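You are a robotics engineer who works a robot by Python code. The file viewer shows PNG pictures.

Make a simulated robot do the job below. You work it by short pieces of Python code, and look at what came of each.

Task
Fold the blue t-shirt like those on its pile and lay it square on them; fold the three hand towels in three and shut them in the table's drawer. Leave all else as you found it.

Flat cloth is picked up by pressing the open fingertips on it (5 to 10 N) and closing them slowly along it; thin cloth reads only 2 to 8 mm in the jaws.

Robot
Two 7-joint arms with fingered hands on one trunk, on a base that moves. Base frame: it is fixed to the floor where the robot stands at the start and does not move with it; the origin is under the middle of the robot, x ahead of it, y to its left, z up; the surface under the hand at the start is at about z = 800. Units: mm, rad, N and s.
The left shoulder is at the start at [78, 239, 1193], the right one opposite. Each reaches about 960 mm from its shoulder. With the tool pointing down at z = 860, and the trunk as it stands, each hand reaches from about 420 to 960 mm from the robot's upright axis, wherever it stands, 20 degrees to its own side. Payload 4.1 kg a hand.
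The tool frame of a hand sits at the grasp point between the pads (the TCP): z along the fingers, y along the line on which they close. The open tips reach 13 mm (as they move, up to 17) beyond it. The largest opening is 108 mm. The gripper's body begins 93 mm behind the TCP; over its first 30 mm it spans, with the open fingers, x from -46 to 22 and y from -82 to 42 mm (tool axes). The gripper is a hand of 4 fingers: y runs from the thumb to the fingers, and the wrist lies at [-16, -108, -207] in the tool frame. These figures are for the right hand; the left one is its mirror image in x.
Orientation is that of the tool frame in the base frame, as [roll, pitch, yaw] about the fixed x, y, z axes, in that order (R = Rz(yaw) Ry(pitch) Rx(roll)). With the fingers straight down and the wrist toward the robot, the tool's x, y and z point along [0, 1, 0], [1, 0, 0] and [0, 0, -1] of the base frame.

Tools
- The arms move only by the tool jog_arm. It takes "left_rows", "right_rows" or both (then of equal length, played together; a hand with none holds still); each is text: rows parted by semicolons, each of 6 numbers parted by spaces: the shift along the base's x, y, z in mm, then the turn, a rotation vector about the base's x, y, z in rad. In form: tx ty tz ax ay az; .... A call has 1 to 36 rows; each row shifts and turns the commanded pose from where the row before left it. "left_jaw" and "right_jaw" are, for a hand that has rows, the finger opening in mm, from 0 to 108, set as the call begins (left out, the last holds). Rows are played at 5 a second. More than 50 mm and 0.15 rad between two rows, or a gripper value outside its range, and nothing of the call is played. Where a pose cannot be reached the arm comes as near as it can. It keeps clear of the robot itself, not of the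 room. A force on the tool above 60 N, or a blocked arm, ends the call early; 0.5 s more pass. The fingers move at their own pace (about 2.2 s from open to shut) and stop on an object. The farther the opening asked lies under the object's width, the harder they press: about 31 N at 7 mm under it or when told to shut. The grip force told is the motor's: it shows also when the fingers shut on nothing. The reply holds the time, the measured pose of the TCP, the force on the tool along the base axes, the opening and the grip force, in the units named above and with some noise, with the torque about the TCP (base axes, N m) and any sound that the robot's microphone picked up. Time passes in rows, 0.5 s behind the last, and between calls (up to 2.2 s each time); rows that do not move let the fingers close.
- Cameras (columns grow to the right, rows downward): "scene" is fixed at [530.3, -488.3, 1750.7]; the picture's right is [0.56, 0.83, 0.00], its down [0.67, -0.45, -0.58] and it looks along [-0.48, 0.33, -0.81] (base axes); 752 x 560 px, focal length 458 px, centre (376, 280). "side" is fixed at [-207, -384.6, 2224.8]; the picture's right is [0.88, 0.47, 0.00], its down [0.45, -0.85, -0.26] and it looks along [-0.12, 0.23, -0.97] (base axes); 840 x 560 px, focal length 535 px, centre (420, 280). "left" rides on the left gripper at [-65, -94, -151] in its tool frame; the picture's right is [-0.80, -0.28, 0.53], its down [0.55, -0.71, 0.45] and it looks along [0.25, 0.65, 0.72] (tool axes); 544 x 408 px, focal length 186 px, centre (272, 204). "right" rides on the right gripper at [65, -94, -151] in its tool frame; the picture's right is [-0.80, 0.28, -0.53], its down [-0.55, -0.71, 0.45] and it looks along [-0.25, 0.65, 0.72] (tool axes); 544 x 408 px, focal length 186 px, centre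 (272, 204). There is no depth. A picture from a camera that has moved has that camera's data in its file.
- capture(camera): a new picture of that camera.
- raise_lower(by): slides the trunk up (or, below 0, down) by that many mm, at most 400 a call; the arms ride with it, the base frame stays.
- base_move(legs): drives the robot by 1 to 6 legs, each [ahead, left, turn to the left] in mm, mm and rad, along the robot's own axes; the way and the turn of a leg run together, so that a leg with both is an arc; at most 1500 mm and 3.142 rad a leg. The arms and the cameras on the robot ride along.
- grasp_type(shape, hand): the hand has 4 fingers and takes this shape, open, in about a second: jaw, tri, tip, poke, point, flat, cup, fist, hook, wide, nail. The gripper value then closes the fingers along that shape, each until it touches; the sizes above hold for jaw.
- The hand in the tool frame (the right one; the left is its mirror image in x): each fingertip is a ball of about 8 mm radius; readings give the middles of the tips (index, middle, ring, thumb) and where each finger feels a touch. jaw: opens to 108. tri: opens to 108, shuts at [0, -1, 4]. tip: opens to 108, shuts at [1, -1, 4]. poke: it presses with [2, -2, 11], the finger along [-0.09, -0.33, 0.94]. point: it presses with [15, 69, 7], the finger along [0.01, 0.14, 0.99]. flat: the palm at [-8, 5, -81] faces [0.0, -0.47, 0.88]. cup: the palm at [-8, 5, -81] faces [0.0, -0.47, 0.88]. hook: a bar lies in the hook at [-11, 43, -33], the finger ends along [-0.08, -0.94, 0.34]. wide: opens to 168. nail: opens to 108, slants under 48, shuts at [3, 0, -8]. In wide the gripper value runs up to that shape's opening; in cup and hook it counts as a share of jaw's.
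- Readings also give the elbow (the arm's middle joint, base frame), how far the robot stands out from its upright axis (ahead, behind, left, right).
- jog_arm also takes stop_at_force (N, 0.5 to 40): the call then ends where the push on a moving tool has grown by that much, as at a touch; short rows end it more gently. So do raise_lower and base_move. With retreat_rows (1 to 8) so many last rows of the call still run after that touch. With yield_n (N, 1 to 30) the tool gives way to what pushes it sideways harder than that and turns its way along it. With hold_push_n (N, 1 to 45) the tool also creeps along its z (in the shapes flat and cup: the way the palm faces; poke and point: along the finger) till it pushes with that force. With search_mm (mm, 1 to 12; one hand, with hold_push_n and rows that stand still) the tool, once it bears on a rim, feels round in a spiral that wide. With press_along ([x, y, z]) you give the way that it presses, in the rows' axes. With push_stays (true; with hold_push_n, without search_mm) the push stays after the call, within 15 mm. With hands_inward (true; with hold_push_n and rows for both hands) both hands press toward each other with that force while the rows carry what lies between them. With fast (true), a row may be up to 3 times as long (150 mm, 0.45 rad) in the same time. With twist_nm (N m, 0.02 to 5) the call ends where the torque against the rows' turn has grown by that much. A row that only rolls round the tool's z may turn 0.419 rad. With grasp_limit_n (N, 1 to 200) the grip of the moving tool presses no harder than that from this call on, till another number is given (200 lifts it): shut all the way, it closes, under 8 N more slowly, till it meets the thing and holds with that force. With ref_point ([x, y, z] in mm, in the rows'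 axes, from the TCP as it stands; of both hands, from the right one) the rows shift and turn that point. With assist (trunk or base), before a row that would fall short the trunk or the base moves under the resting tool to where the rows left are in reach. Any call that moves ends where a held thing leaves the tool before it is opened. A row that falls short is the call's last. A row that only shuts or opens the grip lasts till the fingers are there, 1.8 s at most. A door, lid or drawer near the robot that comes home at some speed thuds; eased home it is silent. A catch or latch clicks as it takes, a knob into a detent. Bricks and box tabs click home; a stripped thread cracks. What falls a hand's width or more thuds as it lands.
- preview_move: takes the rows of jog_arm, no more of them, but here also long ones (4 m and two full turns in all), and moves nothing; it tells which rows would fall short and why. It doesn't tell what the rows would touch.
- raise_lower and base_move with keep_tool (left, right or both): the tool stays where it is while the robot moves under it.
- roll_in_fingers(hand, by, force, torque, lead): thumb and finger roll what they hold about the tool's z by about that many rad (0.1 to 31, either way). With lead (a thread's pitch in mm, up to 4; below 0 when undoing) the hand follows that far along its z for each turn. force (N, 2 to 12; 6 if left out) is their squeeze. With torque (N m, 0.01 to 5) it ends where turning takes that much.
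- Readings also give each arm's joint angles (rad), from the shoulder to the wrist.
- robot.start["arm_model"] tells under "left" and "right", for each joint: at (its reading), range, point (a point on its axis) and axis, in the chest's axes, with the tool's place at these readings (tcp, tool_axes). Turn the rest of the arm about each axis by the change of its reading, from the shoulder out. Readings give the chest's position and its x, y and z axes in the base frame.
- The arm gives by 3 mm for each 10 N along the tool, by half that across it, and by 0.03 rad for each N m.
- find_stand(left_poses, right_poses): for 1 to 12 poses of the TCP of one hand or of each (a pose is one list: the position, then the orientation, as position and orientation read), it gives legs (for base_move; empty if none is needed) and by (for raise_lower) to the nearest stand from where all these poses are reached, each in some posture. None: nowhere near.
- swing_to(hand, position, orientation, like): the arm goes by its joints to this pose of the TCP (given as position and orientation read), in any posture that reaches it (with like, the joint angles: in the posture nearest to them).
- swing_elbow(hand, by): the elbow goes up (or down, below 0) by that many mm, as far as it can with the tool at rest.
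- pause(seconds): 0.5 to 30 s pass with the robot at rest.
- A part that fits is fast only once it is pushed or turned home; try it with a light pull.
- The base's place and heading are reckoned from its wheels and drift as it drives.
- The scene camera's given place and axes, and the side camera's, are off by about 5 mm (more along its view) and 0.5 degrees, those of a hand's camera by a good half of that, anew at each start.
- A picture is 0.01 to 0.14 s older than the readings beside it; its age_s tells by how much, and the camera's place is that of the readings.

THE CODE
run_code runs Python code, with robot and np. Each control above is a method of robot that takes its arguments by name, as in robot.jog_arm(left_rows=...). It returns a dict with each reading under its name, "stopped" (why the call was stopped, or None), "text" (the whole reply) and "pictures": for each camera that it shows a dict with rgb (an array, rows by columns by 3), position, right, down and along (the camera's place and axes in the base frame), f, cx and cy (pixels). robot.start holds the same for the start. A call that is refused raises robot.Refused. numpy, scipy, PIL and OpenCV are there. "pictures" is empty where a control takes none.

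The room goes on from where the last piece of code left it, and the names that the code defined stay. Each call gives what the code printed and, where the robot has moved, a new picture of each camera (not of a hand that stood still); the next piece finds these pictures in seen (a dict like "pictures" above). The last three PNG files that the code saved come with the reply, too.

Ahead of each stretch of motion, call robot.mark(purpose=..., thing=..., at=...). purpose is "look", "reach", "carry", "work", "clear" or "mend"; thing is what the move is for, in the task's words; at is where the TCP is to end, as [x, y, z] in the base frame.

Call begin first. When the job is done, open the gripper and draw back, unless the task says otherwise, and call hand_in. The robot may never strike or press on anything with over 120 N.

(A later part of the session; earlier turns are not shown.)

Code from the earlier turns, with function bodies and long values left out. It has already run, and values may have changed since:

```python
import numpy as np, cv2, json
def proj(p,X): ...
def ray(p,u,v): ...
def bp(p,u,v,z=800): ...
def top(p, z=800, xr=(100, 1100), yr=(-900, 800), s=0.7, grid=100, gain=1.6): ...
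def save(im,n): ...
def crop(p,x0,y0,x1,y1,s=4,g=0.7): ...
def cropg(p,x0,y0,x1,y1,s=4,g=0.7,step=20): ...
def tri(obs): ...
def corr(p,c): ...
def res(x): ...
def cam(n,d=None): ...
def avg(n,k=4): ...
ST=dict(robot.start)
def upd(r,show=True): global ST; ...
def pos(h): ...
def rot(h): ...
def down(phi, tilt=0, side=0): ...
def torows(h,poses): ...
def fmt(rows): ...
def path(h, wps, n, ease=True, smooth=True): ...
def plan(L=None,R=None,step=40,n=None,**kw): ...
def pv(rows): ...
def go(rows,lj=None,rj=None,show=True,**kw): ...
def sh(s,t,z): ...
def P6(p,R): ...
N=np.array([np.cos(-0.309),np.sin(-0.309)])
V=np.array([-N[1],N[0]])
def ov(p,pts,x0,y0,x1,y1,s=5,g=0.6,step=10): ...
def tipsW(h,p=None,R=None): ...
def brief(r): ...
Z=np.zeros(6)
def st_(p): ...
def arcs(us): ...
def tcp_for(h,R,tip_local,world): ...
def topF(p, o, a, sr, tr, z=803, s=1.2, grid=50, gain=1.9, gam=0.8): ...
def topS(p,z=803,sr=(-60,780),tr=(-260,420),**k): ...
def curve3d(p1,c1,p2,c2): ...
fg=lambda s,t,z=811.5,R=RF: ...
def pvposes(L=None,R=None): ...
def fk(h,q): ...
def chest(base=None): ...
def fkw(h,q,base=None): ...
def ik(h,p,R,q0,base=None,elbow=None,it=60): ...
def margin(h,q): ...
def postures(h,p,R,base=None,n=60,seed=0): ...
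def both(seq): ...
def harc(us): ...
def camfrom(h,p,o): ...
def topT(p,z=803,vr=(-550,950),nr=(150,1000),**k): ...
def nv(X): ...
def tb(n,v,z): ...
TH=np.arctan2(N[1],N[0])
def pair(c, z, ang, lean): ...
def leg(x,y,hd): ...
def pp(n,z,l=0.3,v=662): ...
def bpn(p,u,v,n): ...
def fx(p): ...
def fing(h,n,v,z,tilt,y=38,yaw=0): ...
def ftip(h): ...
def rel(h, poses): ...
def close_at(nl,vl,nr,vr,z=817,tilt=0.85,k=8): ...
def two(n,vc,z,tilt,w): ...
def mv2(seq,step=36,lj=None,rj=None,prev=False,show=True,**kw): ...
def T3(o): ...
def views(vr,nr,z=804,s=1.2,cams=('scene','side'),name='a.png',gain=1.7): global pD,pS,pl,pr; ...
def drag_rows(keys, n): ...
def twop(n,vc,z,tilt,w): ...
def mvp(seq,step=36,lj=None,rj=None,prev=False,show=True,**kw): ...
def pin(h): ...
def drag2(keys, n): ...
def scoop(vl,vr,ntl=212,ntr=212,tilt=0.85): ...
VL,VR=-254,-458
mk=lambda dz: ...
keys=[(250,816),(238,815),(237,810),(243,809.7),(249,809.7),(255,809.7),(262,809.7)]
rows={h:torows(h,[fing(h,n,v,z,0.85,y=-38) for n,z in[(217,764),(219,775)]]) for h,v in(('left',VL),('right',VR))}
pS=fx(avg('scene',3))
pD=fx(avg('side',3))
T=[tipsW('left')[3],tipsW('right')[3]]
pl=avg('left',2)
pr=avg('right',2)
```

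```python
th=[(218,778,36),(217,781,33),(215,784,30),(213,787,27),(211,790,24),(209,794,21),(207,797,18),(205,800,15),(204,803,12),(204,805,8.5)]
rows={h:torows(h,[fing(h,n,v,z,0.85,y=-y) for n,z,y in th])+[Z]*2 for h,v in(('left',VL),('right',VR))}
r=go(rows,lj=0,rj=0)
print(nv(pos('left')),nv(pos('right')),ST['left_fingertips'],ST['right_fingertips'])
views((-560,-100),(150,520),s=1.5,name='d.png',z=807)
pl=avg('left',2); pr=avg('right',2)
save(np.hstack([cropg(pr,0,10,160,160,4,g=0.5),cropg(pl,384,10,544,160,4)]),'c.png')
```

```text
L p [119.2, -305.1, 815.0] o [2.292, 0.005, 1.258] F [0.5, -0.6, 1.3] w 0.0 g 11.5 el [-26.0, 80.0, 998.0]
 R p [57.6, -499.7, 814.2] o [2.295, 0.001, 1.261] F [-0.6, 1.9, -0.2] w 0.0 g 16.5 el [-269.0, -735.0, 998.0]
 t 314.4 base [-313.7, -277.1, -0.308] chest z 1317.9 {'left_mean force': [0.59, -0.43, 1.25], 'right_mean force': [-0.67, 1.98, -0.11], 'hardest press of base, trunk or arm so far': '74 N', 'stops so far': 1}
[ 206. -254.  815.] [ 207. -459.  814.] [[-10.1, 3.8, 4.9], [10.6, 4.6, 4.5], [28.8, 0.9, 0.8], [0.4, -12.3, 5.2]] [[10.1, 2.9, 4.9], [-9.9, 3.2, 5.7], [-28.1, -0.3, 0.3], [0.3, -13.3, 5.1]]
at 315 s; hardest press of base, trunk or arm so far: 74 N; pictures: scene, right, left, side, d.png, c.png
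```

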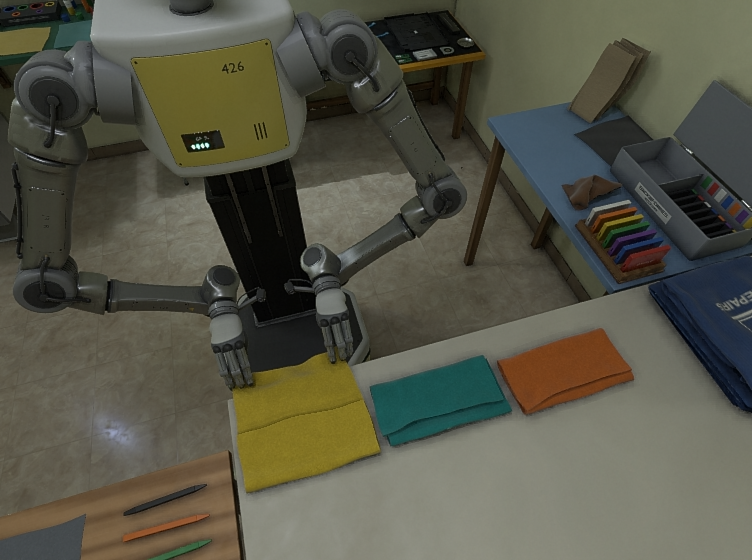

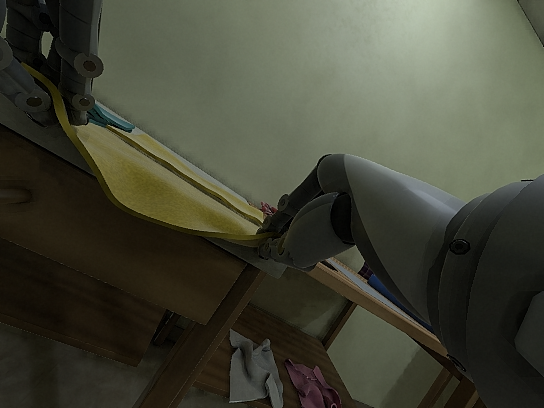

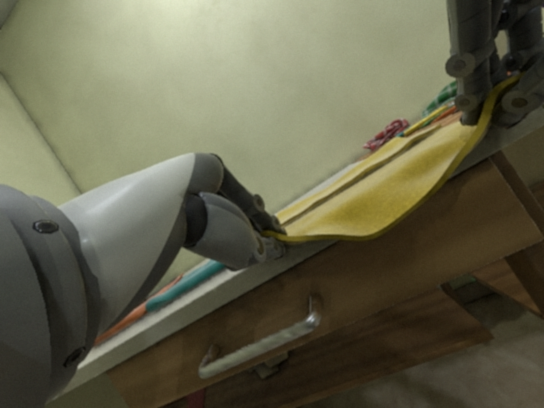

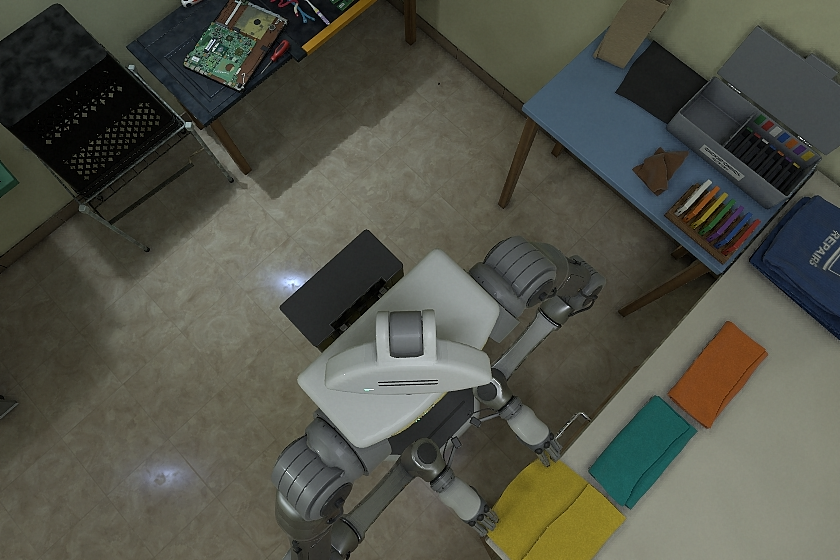

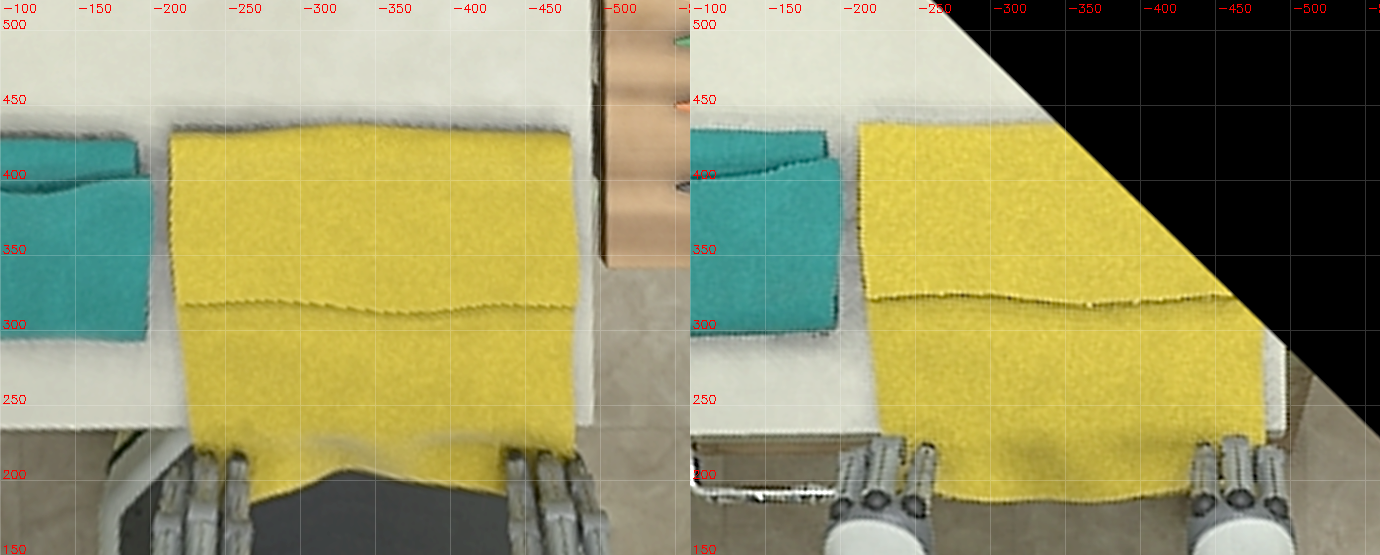

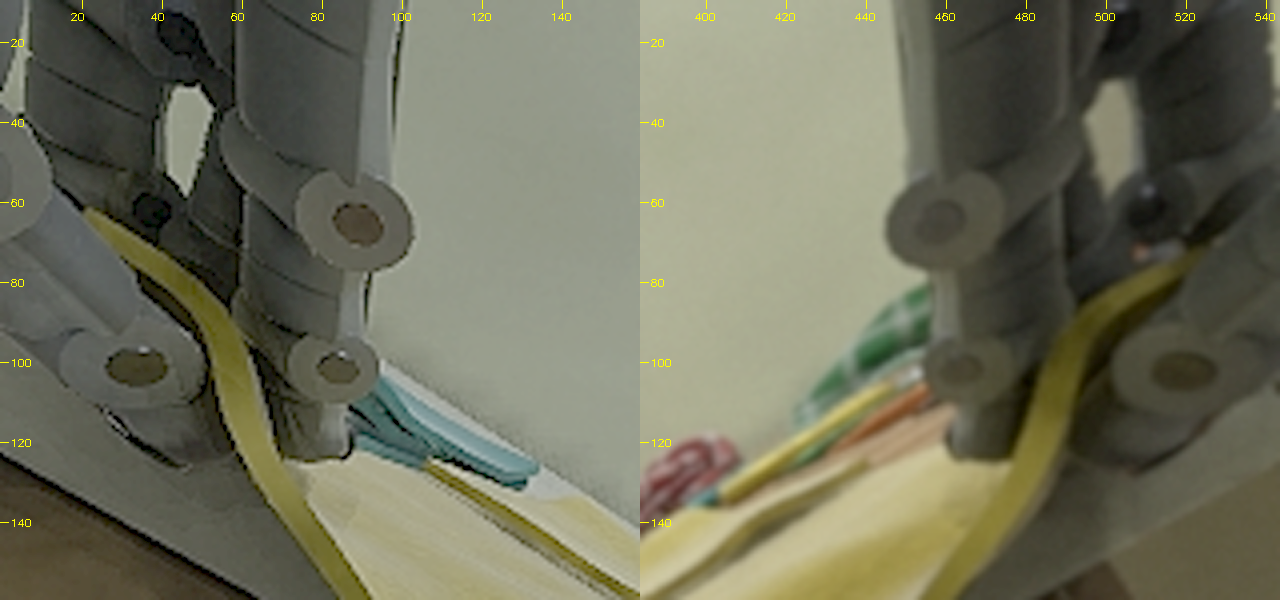

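```python
seq=[(232,-353,862,0.6,213),(300,-350,893,0.2,218),(366,-348,875,-0.25,218),(405,-348,837,-0.58,218)]
P=[two(*s) for s in seq]; rows=plan(L=[p[0] for p in P],R=[p[1] for p in P],step=32)
t=robot.preview_move(**{h+'_rows':fmt(v) for h,v in rows.items()})['text']; print(len(rows['left']),t[:100])
if t.startswith('every'):
    robot.mark(purpose='work',thing='yellow hand towel, second fold',at=P[-1][0][0].round().tolist())
    r=go(rows)
views((-560,-100),(200,520),s=1.5,name='d.png',z=812)
pl=avg('left',2); pr=avg('right',2)
save(np.hstack([cropg(pl,200,60,544,360,2),cropg(pr,0,60,344,360,2,g=0.5)]),'c.png')
```

```text
16 every row is in reach
left fingertips at the last pose, as now bent (base frame): [[310.0, -361.0, 8
 L p [313.2, -350.9, 836.8] o [-2.567, -0.004, 1.256] F [0.6, 0.4, 0.1] w 0.0 g 31.3 el [167.0, -47.0, 1126.0]
 R p [247.0, -558.0, 837.3] o [-2.569, -0.001, 1.264] F [1.1, -0.3, 1.3] w 0.0 g 30.6 el [-46.0, -730.0, 1122.0]
 t 318.7 base [-313.7, -277.1, -0.308] chest z 1317.3 {'hardest press of base, trunk or arm so far': '74 N', 'stops so far': 1}
at 319 s; hardest press of base, trunk or arm so far: 74 N; pictures: scene, right, left, side, d.png, c.png
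```

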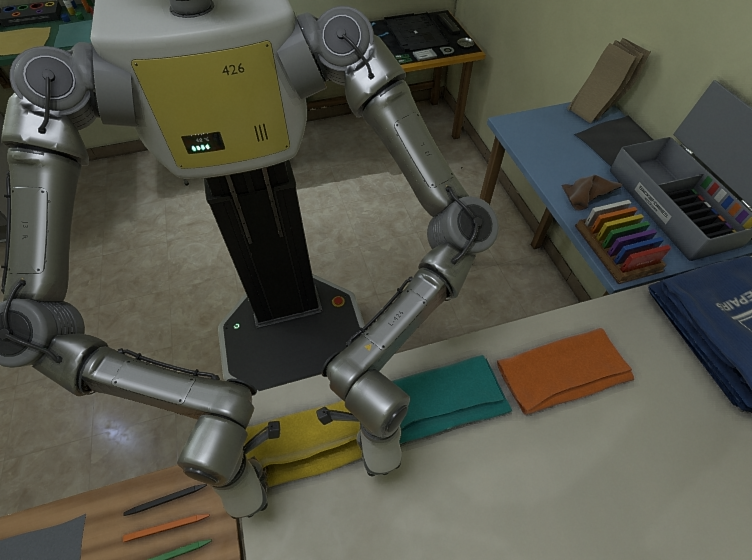

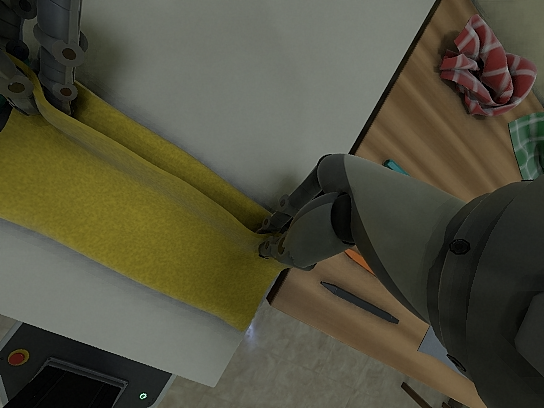

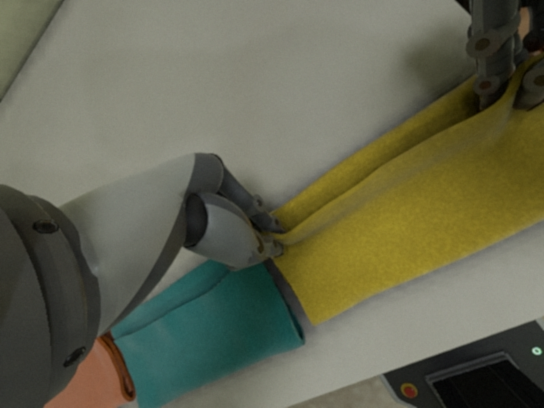

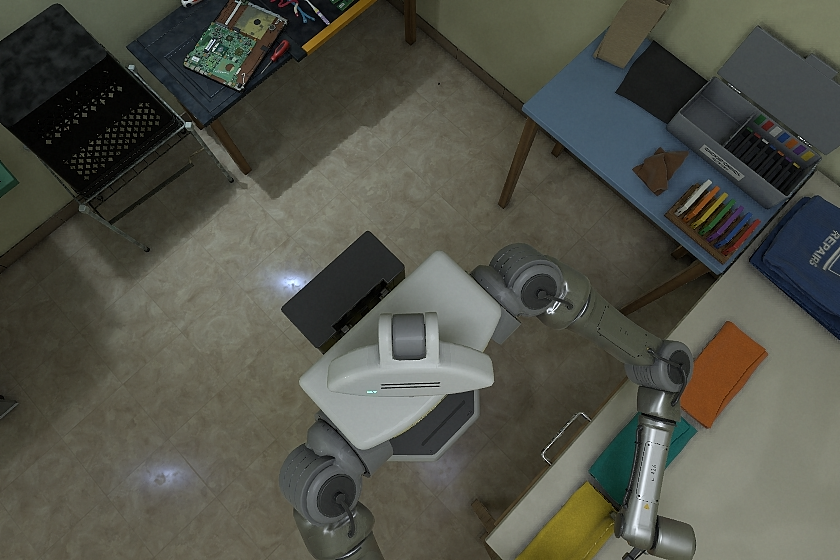

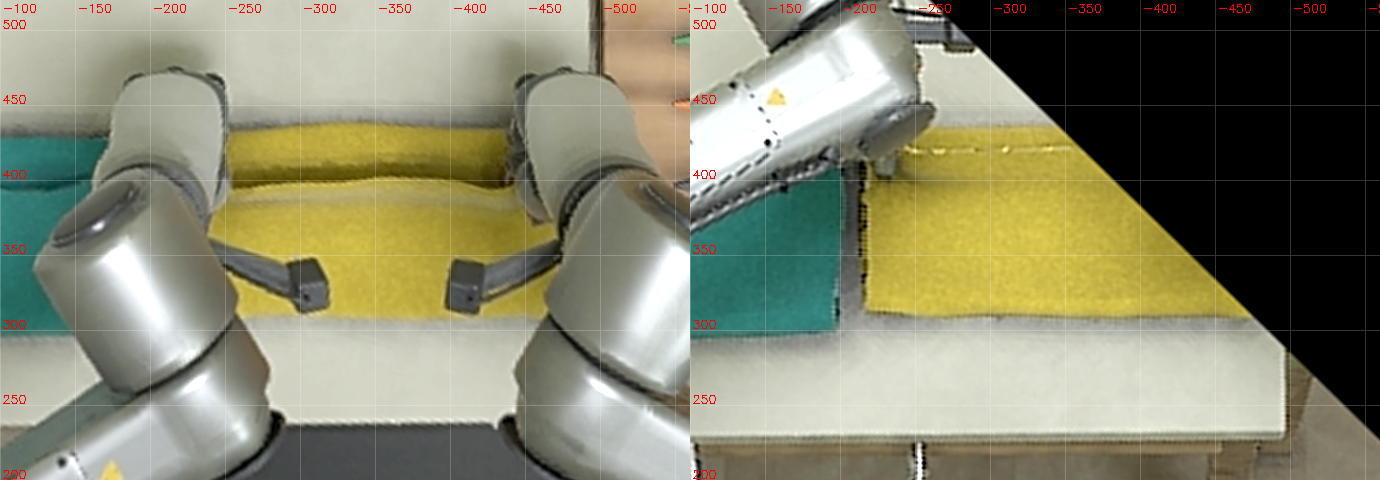

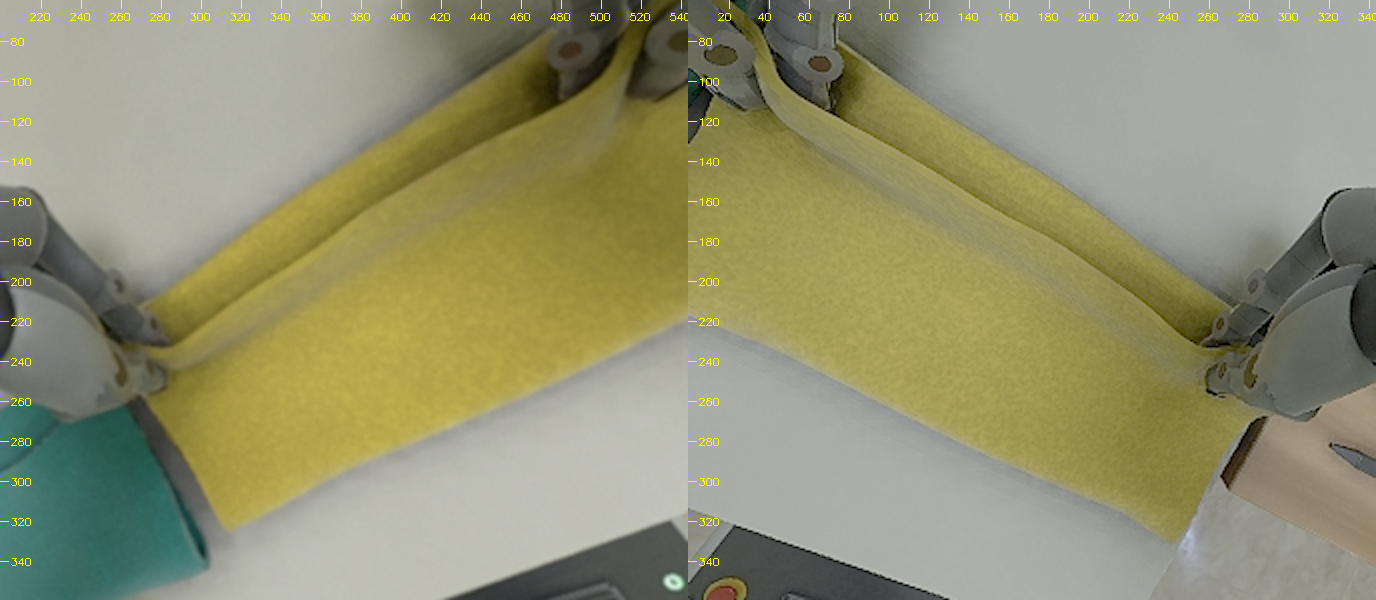

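```python
W=218
seq=[(406,-348,839,-0.62,W),(407,-348,842,-0.66,W),(410,-348,845,-0.68,W),(418,-348,847,-0.68,W),(430,-348,850,-0.66,W),(443,-348,855,-0.62,W),(456,-348,868,-0.53,W),(464,-348,890,-0.41,W),(464,-348,915,-0.27,W),(455,-348,936,-0.13,W),(445,-348,945,0.0,W)]
P=[two(*s) for s in seq]
rows={'left':torows('left',[p[0] for p in P]),'right':torows('right',[p[1] for p in P])}
t=robot.preview_move(**{h+'_rows':fmt(v) for h,v in rows.items()})['text']; print(t[:100])
assert t.startswith('every')
robot.mark(purpose='clear',thing='yellow hand towel',at=P[-1][0][0].round().tolist())
r=go(rows,lj=38,rj=38)
B=tb(-400,-362,0)
robot.mark(purpose='reach',thing="table's drawer, handle",at=tb(208,-170,727).round().tolist())
r=upd(robot.base_move(legs=[leg(B[0],B[1],TH)]))
print(nv(pos('left')),nv(pos('right')))
pl=avg('left',3); pr=avg('right',3); pS=fx(avg('scene',3)); pD=fx(avg('side',3))
save(np.hstack([cropg(pl,200,220,400,400,4),cropg(pr,0,150,200,330,4,g=0.5)]),'c.png')
```

```text
every row is in reach
left fingertips at the last pose, as now bent (base frame): [[351.0, -374.0, 9
 L p [352.3, -363.3, 944.2] o [-3.138, 0.002, 1.264] F [0.5, 0.3, 0.5] w 39.1 g 0.1 el [163.0, 15.0, 1139.0]
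 R p [285.5, -571.5, 943.8] o [-3.136, 0.0, 1.257] F [1.1, 1.4, -0.7] w 38.4 g 0.1 el [-80.0, -778.0, 1135.0]
 t 321.5 base [-313.7, -277.1, -0.308] chest z 1317.7 {'hardest press of base, trunk or arm so far': '74 N', 'stops so far': 1}
 L p [175.3, -308.1, 943.8] o [-3.138, 0.002, 1.265] F [0.2, -0.5, 1.0] w 39.1 g 0.0 el [-15.0, 70.0, 1139.0]
 R p [108.5, -516.2, 944.6] o [-3.135, 0.0, 1.258] F [-0.4, -0.7, -0.4] w 38.4 g 0.1 el [-257.0, -724.0, 1135.0]
 t 323.7 base [-490.2, -227.0, -0.308] chest z 1317.7 {'hardest press of base, trunk or arm so far': '74 N', 'stops so far': 1}
[ 261. -240.  944.] [ 260. -459.  945.]
at 324 s; hardest press of base, trunk or arm so far: 74 N; pictures: scene, right, left, side, c.png
```

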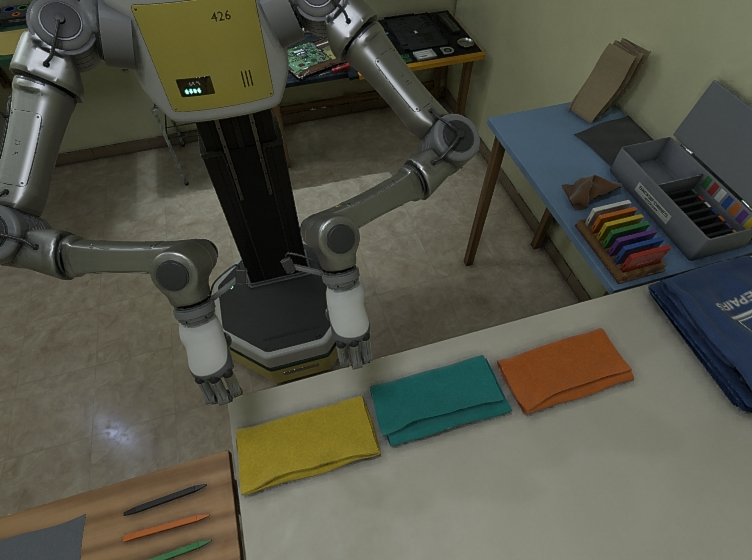

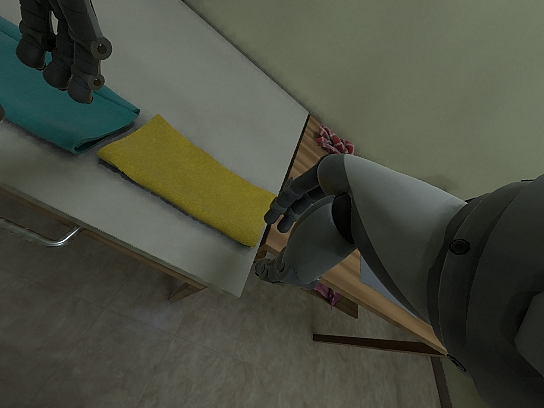

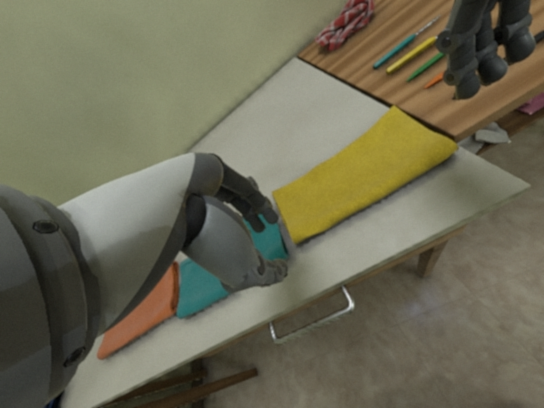

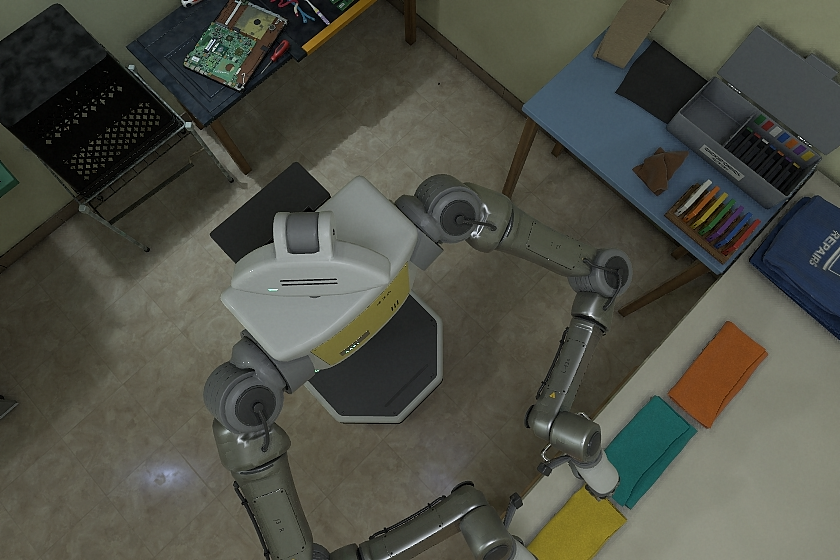

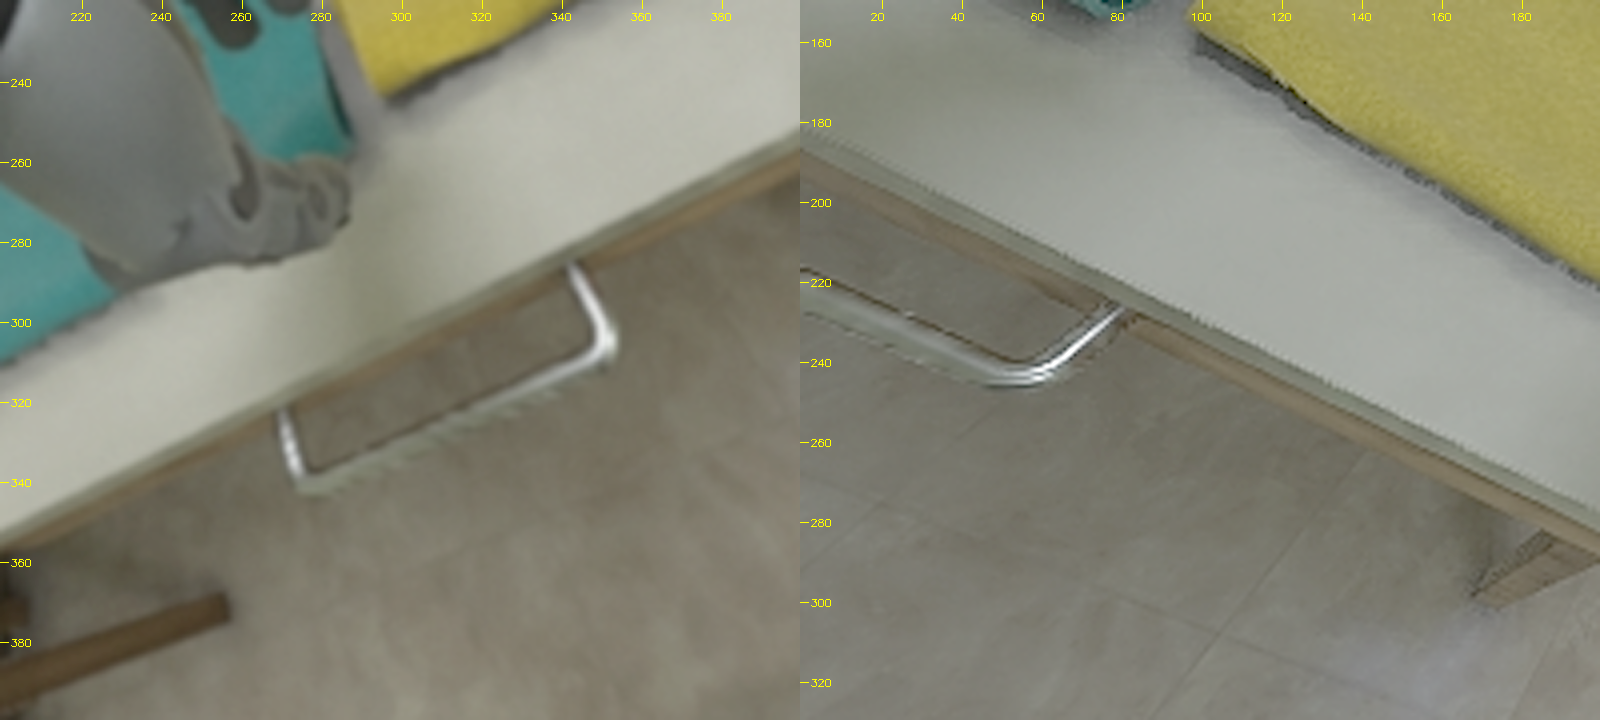

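```python
for z in(720,727,734): print(z,[nv(bp(pl,u,v,z)).tolist() for u,v in[(276,340),(313,324),(349,309)]],nv(bp(pr,25,232,z)))
print('edge',nv(bp(pl,300,303,800.3)),nv(bp(pr,80,219,800.3)))
RH=down(TH,tilt=1.1)
L=[(tb(190,-215,925),down(TH,tilt=0.3)),(tb(135,-180,830),down(TH,tilt=0.75)),(tb(150,-168,750),RH)]
rows=plan(L=L,step=40)
ext=rows['left']+[np.r_[tb(55,0,-22),0,0,0]]+[np.r_[tb(-50,0,0),0,0,0]]*8
print(len(rows['left']),robot.preview_move(left_rows=fmt(ext))['text'][:400])
q=ST['left_joint angles']
for p,R_ in path('left',L,12)+[(tb(n,-168,728),RH) for n in(205,150,100,50,0,-50,-100,-150)]:
    q,e=ik('left',p,R_,q); print(nv(p),round(e,4),margin('left',q).min().round(2),[nv(x).tolist() for x in fkw('left',q)[2][[3,5]]])
```

```text
720 [[213.0, -82.0, 720.0], [212.0, -164.0, 720.0], [210.0, -234.0, 720.0]] [ 208. -211.  720.]
727 [[212.0, -86.0, 727.0], [211.0, -166.0, 727.0], [209.0, -235.0, 727.0]] [ 208. -214.  727.]
734 [[211.0, -90.0, 734.0], [210.0, -169.0, 734.0], [209.0, -237.0, 734.0]] [ 207. -218.  734.]
edge [ 234. -186.  800.] [ 234. -274.  800.]
10 every row is in reach
left fingertips at the last pose, as now bent (base frame): [[-225.0, -114.0, 751.0], [-219.0, -96.0, 751.0], [-217.0, -78.0, 753.0], [-246.0, -96.0, 703.0]]
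[ 244. -235.  943.] 0.0 0.58 [[-47.0, 75.0, 1128.0], [123.0, -219.0, 1143.0]]
[ 224. -229.  939.] 0.0 0.51 [[-67.0, 89.0, 1116.0], [88.0, -212.0, 1129.0]]
[ 204. -221.  932.] 0.0001 0.46 [[-91.0, 101.0, 1102.0], [52.0, -205.0, 1109.0]]
[ 185. -213.  922.] 0.0001 0.45 [[-119.0, 112.0, 1088.0], [16.0, -196.0, 1083.0]]
[ 168. -203.  904.] 0.0 0.48 [[-151.0, 121.0, 1072.0], [-18.0, -186.0, 1046.0]]
[ 151. -193.  879.] 0.0 0.56 [[-183.0, 124.0, 1057.0], [-49.0, -176.0, 999.0]]
[ 139. -184.  851.] 0.0 0.69 [[-208.0, 122.0, 1043.0], [-74.0, -168.0, 948.0]]
[ 135. -179.  826.] 0.0 0.84 [[-220.0, 112.0, 1030.0], [-87.0, -163.0, 899.0]]
[ 136. -176.  803.] 0.0 0.77 [[-222.0, 98.0, 1018.0], [-92.0, -160.0, 854.0]]
[ 139. -173.  783.] 0.0 0.62 [[-219.0, 81.0, 1008.0], [-93.0, -157.0, 813.0]]
[ 144. -170.  765.] 0.0 0.5 [[-213.0, 61.0, 997.0], [-89.0, -154.0, 777.0]]
[ 150. -168.  750.] 0.0001 0.39 [[-206.0, 40.0, 989.0], [-84.0, -152.0, 747.0]]
[ 205. -168.  728.] 0.0 0.25 [[-171.0, -2.0, 985.0], [-29.0, -152.0, 725.0]]
[ 150. -168.  728.] 0.0 0.32 [[-204.0, 22.0, 981.0], [-84.0, -152.0, 725.0]]
[ 100. -168.  728.] 0.0001 0.37 [[-233.0, 37.0, 979.0], [-134.0, -152.0, 725.0]]
[  50. -168.  728.] 0.0001 0.41 [[-262.0, 48.0, 978.0], [-184.0, -152.0, 725.0]]
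[  -0. -168.  728.] 0.0001 0.43 [[-290.0, 56.0, 978.0], [-234.0, -152.0, 725.0]]
[ -50. -168.  728.] 0.0 0.42 [[-317.0, 60.0, 979.0], [-284.0, -152.0, 725.0]]
[-100. -168.  728.] 0.0 0.35 [[-345.0, 61.0, 980.0], [-334.0, -152.0, 725.0]]
[-150. -168.  728.] 0.0 0.29 [[-371.0, 60.0, 981.0], [-384.0, -152.0, 725.0]]
at 324 s; hardest press of base, trunk or arm so far: 74 N; pictures: scene, side
```

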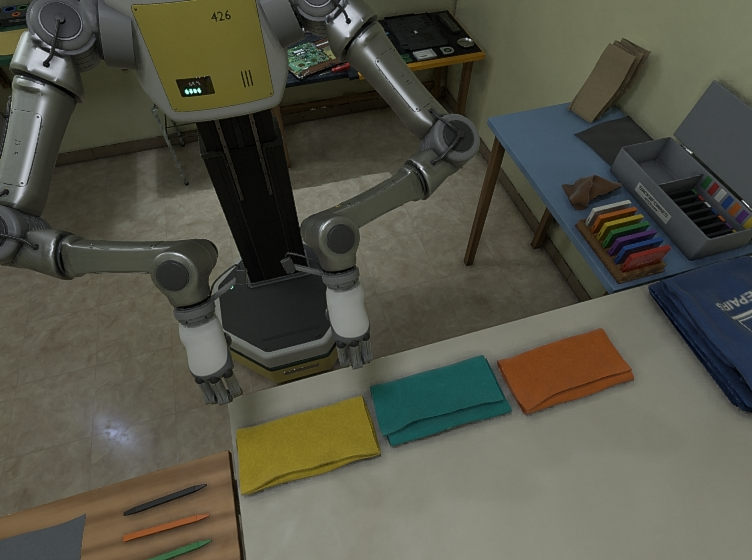

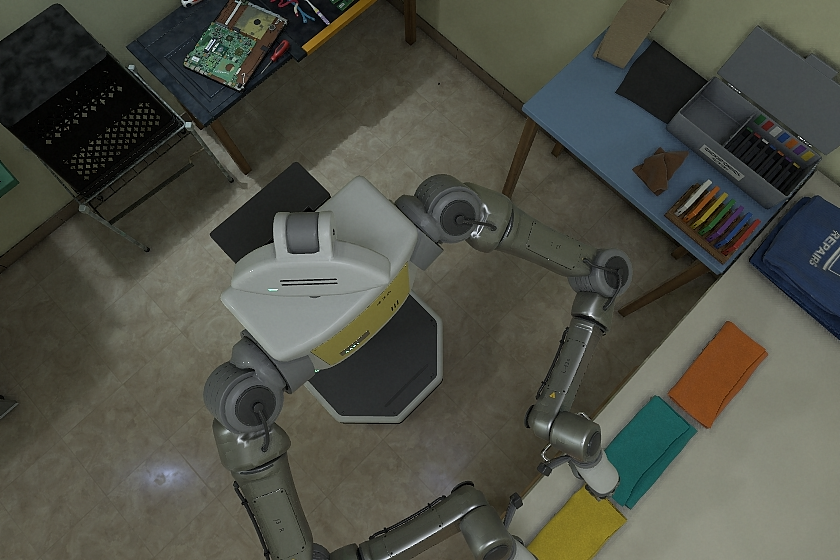

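```python
plA=pl
r=go(rows,lj=38)
pl=avg('left',3)
save(cropg(pl,180,140,420,330,4,step=10),'c.png')
```

```text
L p [91.1, -206.0, 750.7] o [2.037, -0.001, 1.256] F [0.8, -0.7, 0.6] w 39.1 g 0.0 el [-187.0, 101.0, 991.0]
 R p [108.3, -516.0, 945.0] o [-3.135, 0.0, 1.258] F [-0.4, -0.3, -0.2] w 38.4 g 0.0 el [-256.0, -723.0, 1135.0]
 t 326.2 base [-490.1, -227.1, -0.308] chest z 1317.9 {'hardest press of base, trunk or arm so far': '74 N', 'stops so far': 1}
at 326 s; hardest press of base, trunk or arm so far: 74 N; pictures: scene, left, side, c.png
```

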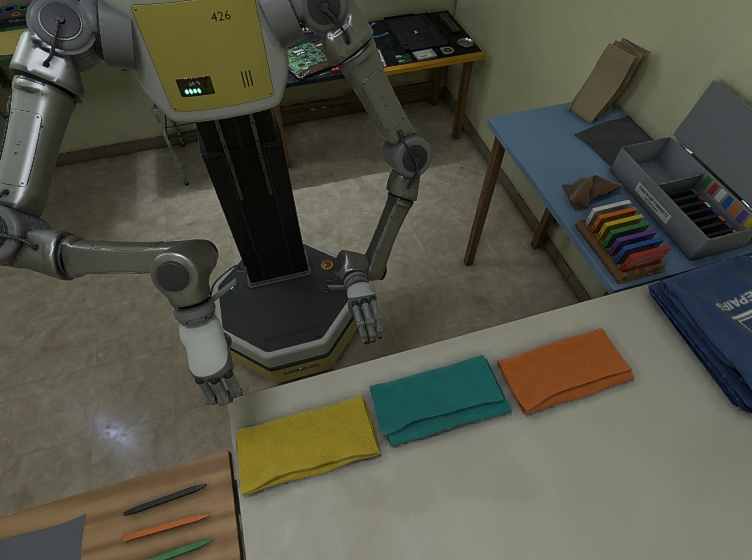

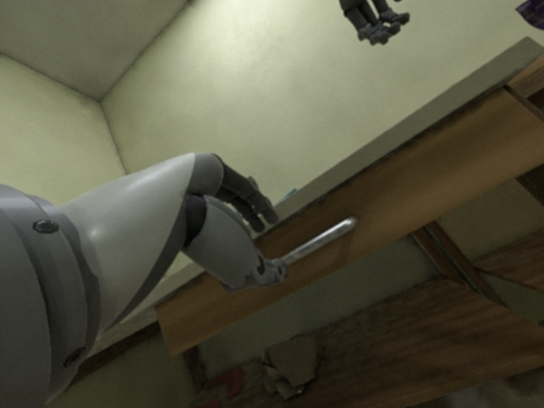

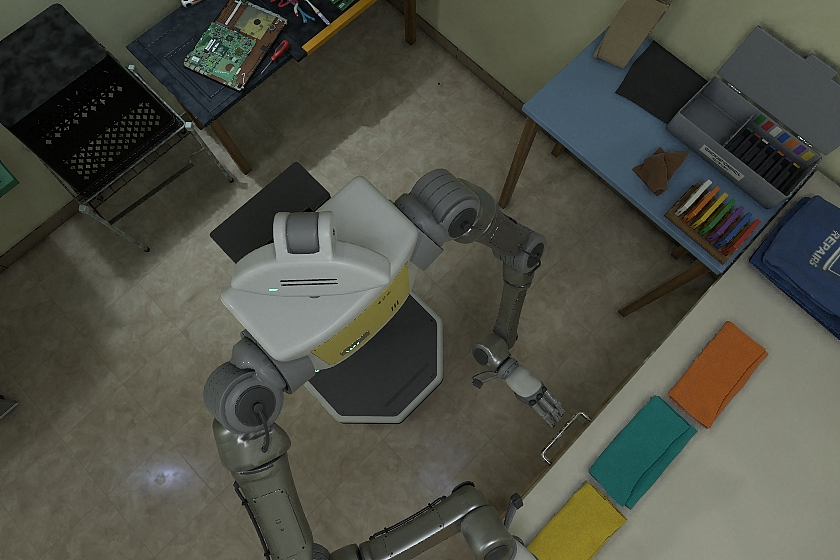

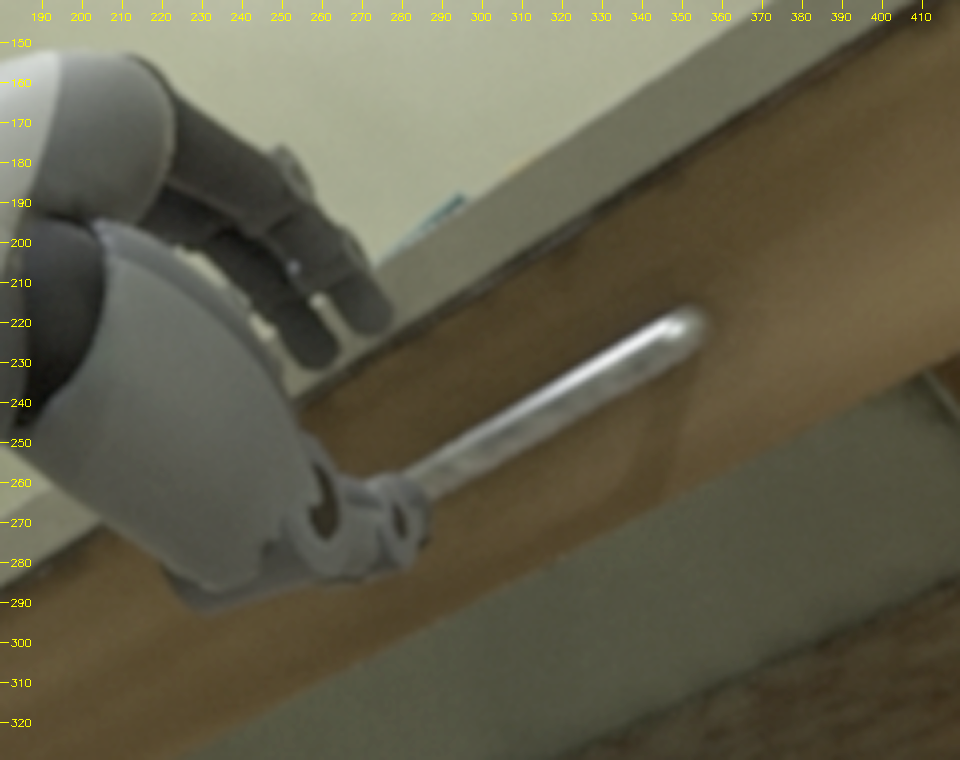

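```python
print([nv(bpn(pl,u,v,210)).tolist() for u,v in[(290,258),(320,239.5),(350,222),(318,235.5),(322.5,243.5)]])
print('front',[nv(bpn(pl,u,v,241)).tolist() for u,v in[(320,199),(320,278),(157,308),(171,356),(503,86)]])
print('top',[nv(bpn(pl,u,v,234)).tolist() for u,v in[(320,173),(320,196)]])
print(T3([(pl,351,222),(plA,350.5,307)]))
```

```text
[[210.0, -155.0, 727.0], [210.0, -200.0, 728.0], [210.0, -241.0, 728.0], [210.0, -200.0, 734.0], [210.0, -200.0, 723.0]]
front [[241.0, -226.0, 775.0], [241.0, -168.0, 684.0], [241.0, 130.0, 769.0], [241.0, 136.0, 684.0], [241.0, -458.0, 770.0]]
top [[234.0, -246.0, 804.0], [234.0, -229.0, 777.0]]
([211.0, -240.0, 728.0], [np.float64(1.2), np.float64(1.2)])
at 326 s; hardest press of base, trunk or arm so far: 74 N; pictures: none, as the robot has not moved
```

```python
rows=plan(L=[(tb(211,-168,727.5),RH)],n=4)
r=go(rows,lj=32)
r=go({'left':[Z]},lj=0)
print(ST['left_fingertips'],ST.get('left_touch'))
robot.mark(purpose='work',thing="table's drawer, pull open",at=tb(-100,-168,727.5).round().tolist())
r=go({'left':[np.r_[tb(-5,0,0),0,0,0]]*5},stop_at_force=25)
print(nv(pos('left')),ST['left_fingertips'],np.round([np.dot(ST['left_contact_force'][:2],N),np.dot(ST['left_contact_force'][:2],V)],1))
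```

```text
L p [150.8, -223.8, 727.4] o [2.04, 0.001, 1.264] F [0.3, -1.2, 0.8] w 30.6 g 0.1 el [-165.0, 45.0, 987.0]
 R p [108.3, -516.1, 945.0] o [-3.135, 0.0, 1.258] F [-0.3, -0.3, -0.3] w 38.4 g 0.1 el [-256.0, -723.0, 1135.0]
 t 327.4 base [-490.1, -227.1, -0.308] chest z 1317.9 {'hardest press of base, trunk or arm so far': '74 N', 'stops so far': 1}
 L p [151.8, -223.1, 723.3] o [2.042, -0.001, 1.265] F [3.2, -0.4, -8.4] w 0.0 g 30.5 el [-165.0, 43.0, 986.0]
 R p [109.0, -515.9, 945.0] o [-3.135, 0.002, 1.258] F [0.5, -0.2, -0.3] w 38.4 g 0.0 el [-257.0, -724.0, 1135.0]
 t 329.5 base [-490.1, -227.1, -0.308] chest z 1317.7 {'left_mean force': [1.09, -0.99, -1.13], 'left_touch': [[-7.7, -0.3, -6.3], [9.3, -3.4, -4.8], [27.4, -1.6, -6.9], [-1.5, -8.9, -8.1]], 'right_mean force': [-0.16, -0.4, -0.22], 'hardest press of base, trunk or arm so far': '74 N', 'stops so far': 1}
[[-8.4, 0.7, 3.7], [10.5, -0.5, 1.0], [26.4, 0.0, -1.0], [-0.6, -10.1, 2.1]] [[-7.7, -0.3, -6.3], [9.3, -3.4, -4.8], [27.4, -1.6, -6.9], [-1.5, -8.9, -8.1]]
 L p [127.7, -215.8, 723.4] o [2.04, 0.0, 1.265] F [2.1, 0.4, -8.4] w 0.0 g 30.6 el [-176.0, 59.0, 984.0]
 R p [108.9, -515.6, 944.8] o [-3.135, 0.002, 1.258] F [0.1, -0.1, 0.0] w 38.4 g 0.0 el [-257.0, -724.0, 1135.0]
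 t 331.0 base [-490.1, -227.1, -0.308] chest z 1317.8 {'left_touch': [[-8.0, 0.3, -6.5], None, [27.9, -1.2, -6.2], [-1.0, -8.4, -8.3]], 'hardest press of base, trunk or arm so far': '74 N', 'stops so far': 1}
[ 187. -167.  723.] [[-8.4, 0.7, 3.7], [10.1, -1.3, 1.5], [28.2, -0.2, -1.4], [-0.6, -10.1, 2.1]] [1.9 1. ]
at 331 s; hardest press of base, trunk or arm so far: 74 N; pictures: scene, left, side
```

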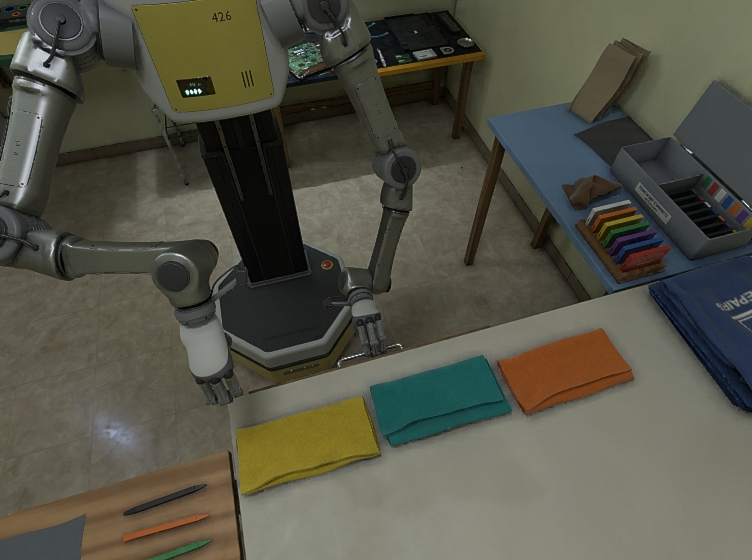

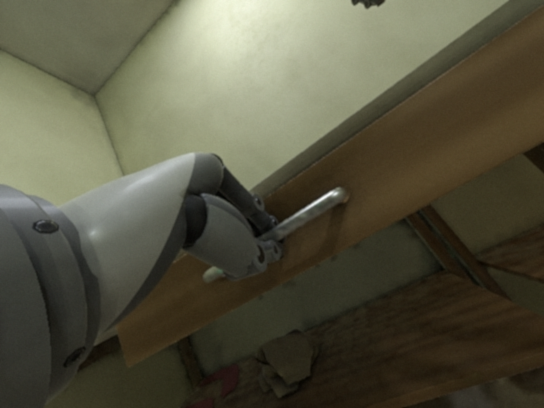

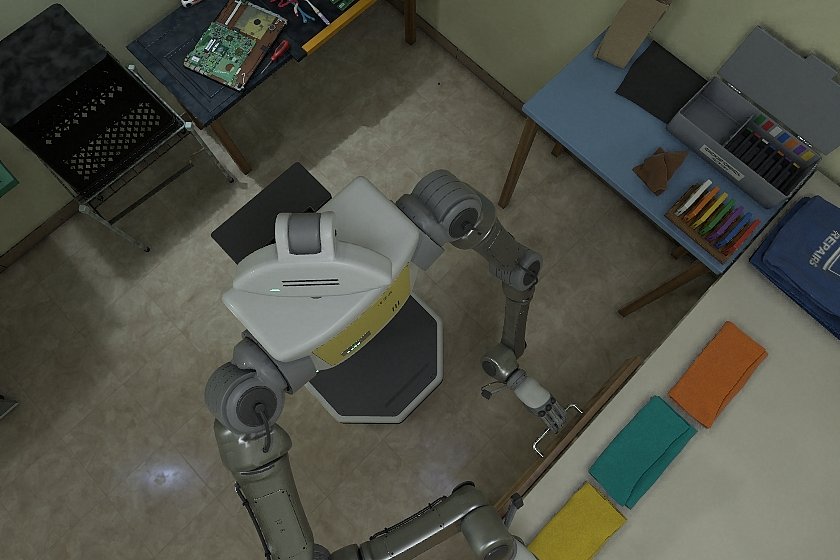

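```python
st=[10,18,24,26,26,26,24,20,16]
rows=[np.r_[tb(-d,0,-1.5 if i<2 else 0),0,0,0] for i,d in enumerate(st)]
r=go({'left':rows})
print(nv(pos('left')),ST['left_fingertips'],np.round([np.dot(ST['left_contact_force'][:2],N),np.dot(ST['left_contact_force'][:2],V)],1))
views((-560,220),(-150,330),s=1.0,name='d.png',z=765)
pr=avg('right',2); save(crop(pr,0,100,400,408,2,g=0.5),'c.png')
```

```text
L p [-54.7, -159.1, 722.8] o [2.039, 0.0, 1.265] F [0.7, -3.3, -6.9] w 0.7 g 31.2 el [-264.0, 137.0, 977.0]
 R p [108.3, -515.7, 945.0] o [-3.135, 0.0, 1.258] F [0.8, -0.2, 0.4] w 38.4 g 0.1 el [-256.0, -723.0, 1135.0]
 t 333.3 base [-490.1, -227.1, -0.308] chest z 1317.5 {'left_touch': [[-7.6, -0.6, -5.6], [9.6, -2.3, -5.7], [28.5, -1.2, -8.3], [-2.6, -8.1, -7.9]], 'hardest press of base, trunk or arm so far': '74 N', 'stops so far': 1}
[  -4. -168.  723.] [[-6.2, -0.3, 2.8], [11.5, -2.7, 0.0], [28.2, -0.2, -1.4], [-0.6, -10.1, 2.1]] [ 1.7 -2.9]
at 333 s; hardest press of base, trunk or arm so far: 74 N; pictures: scene, left, side, d.png, c.png
```

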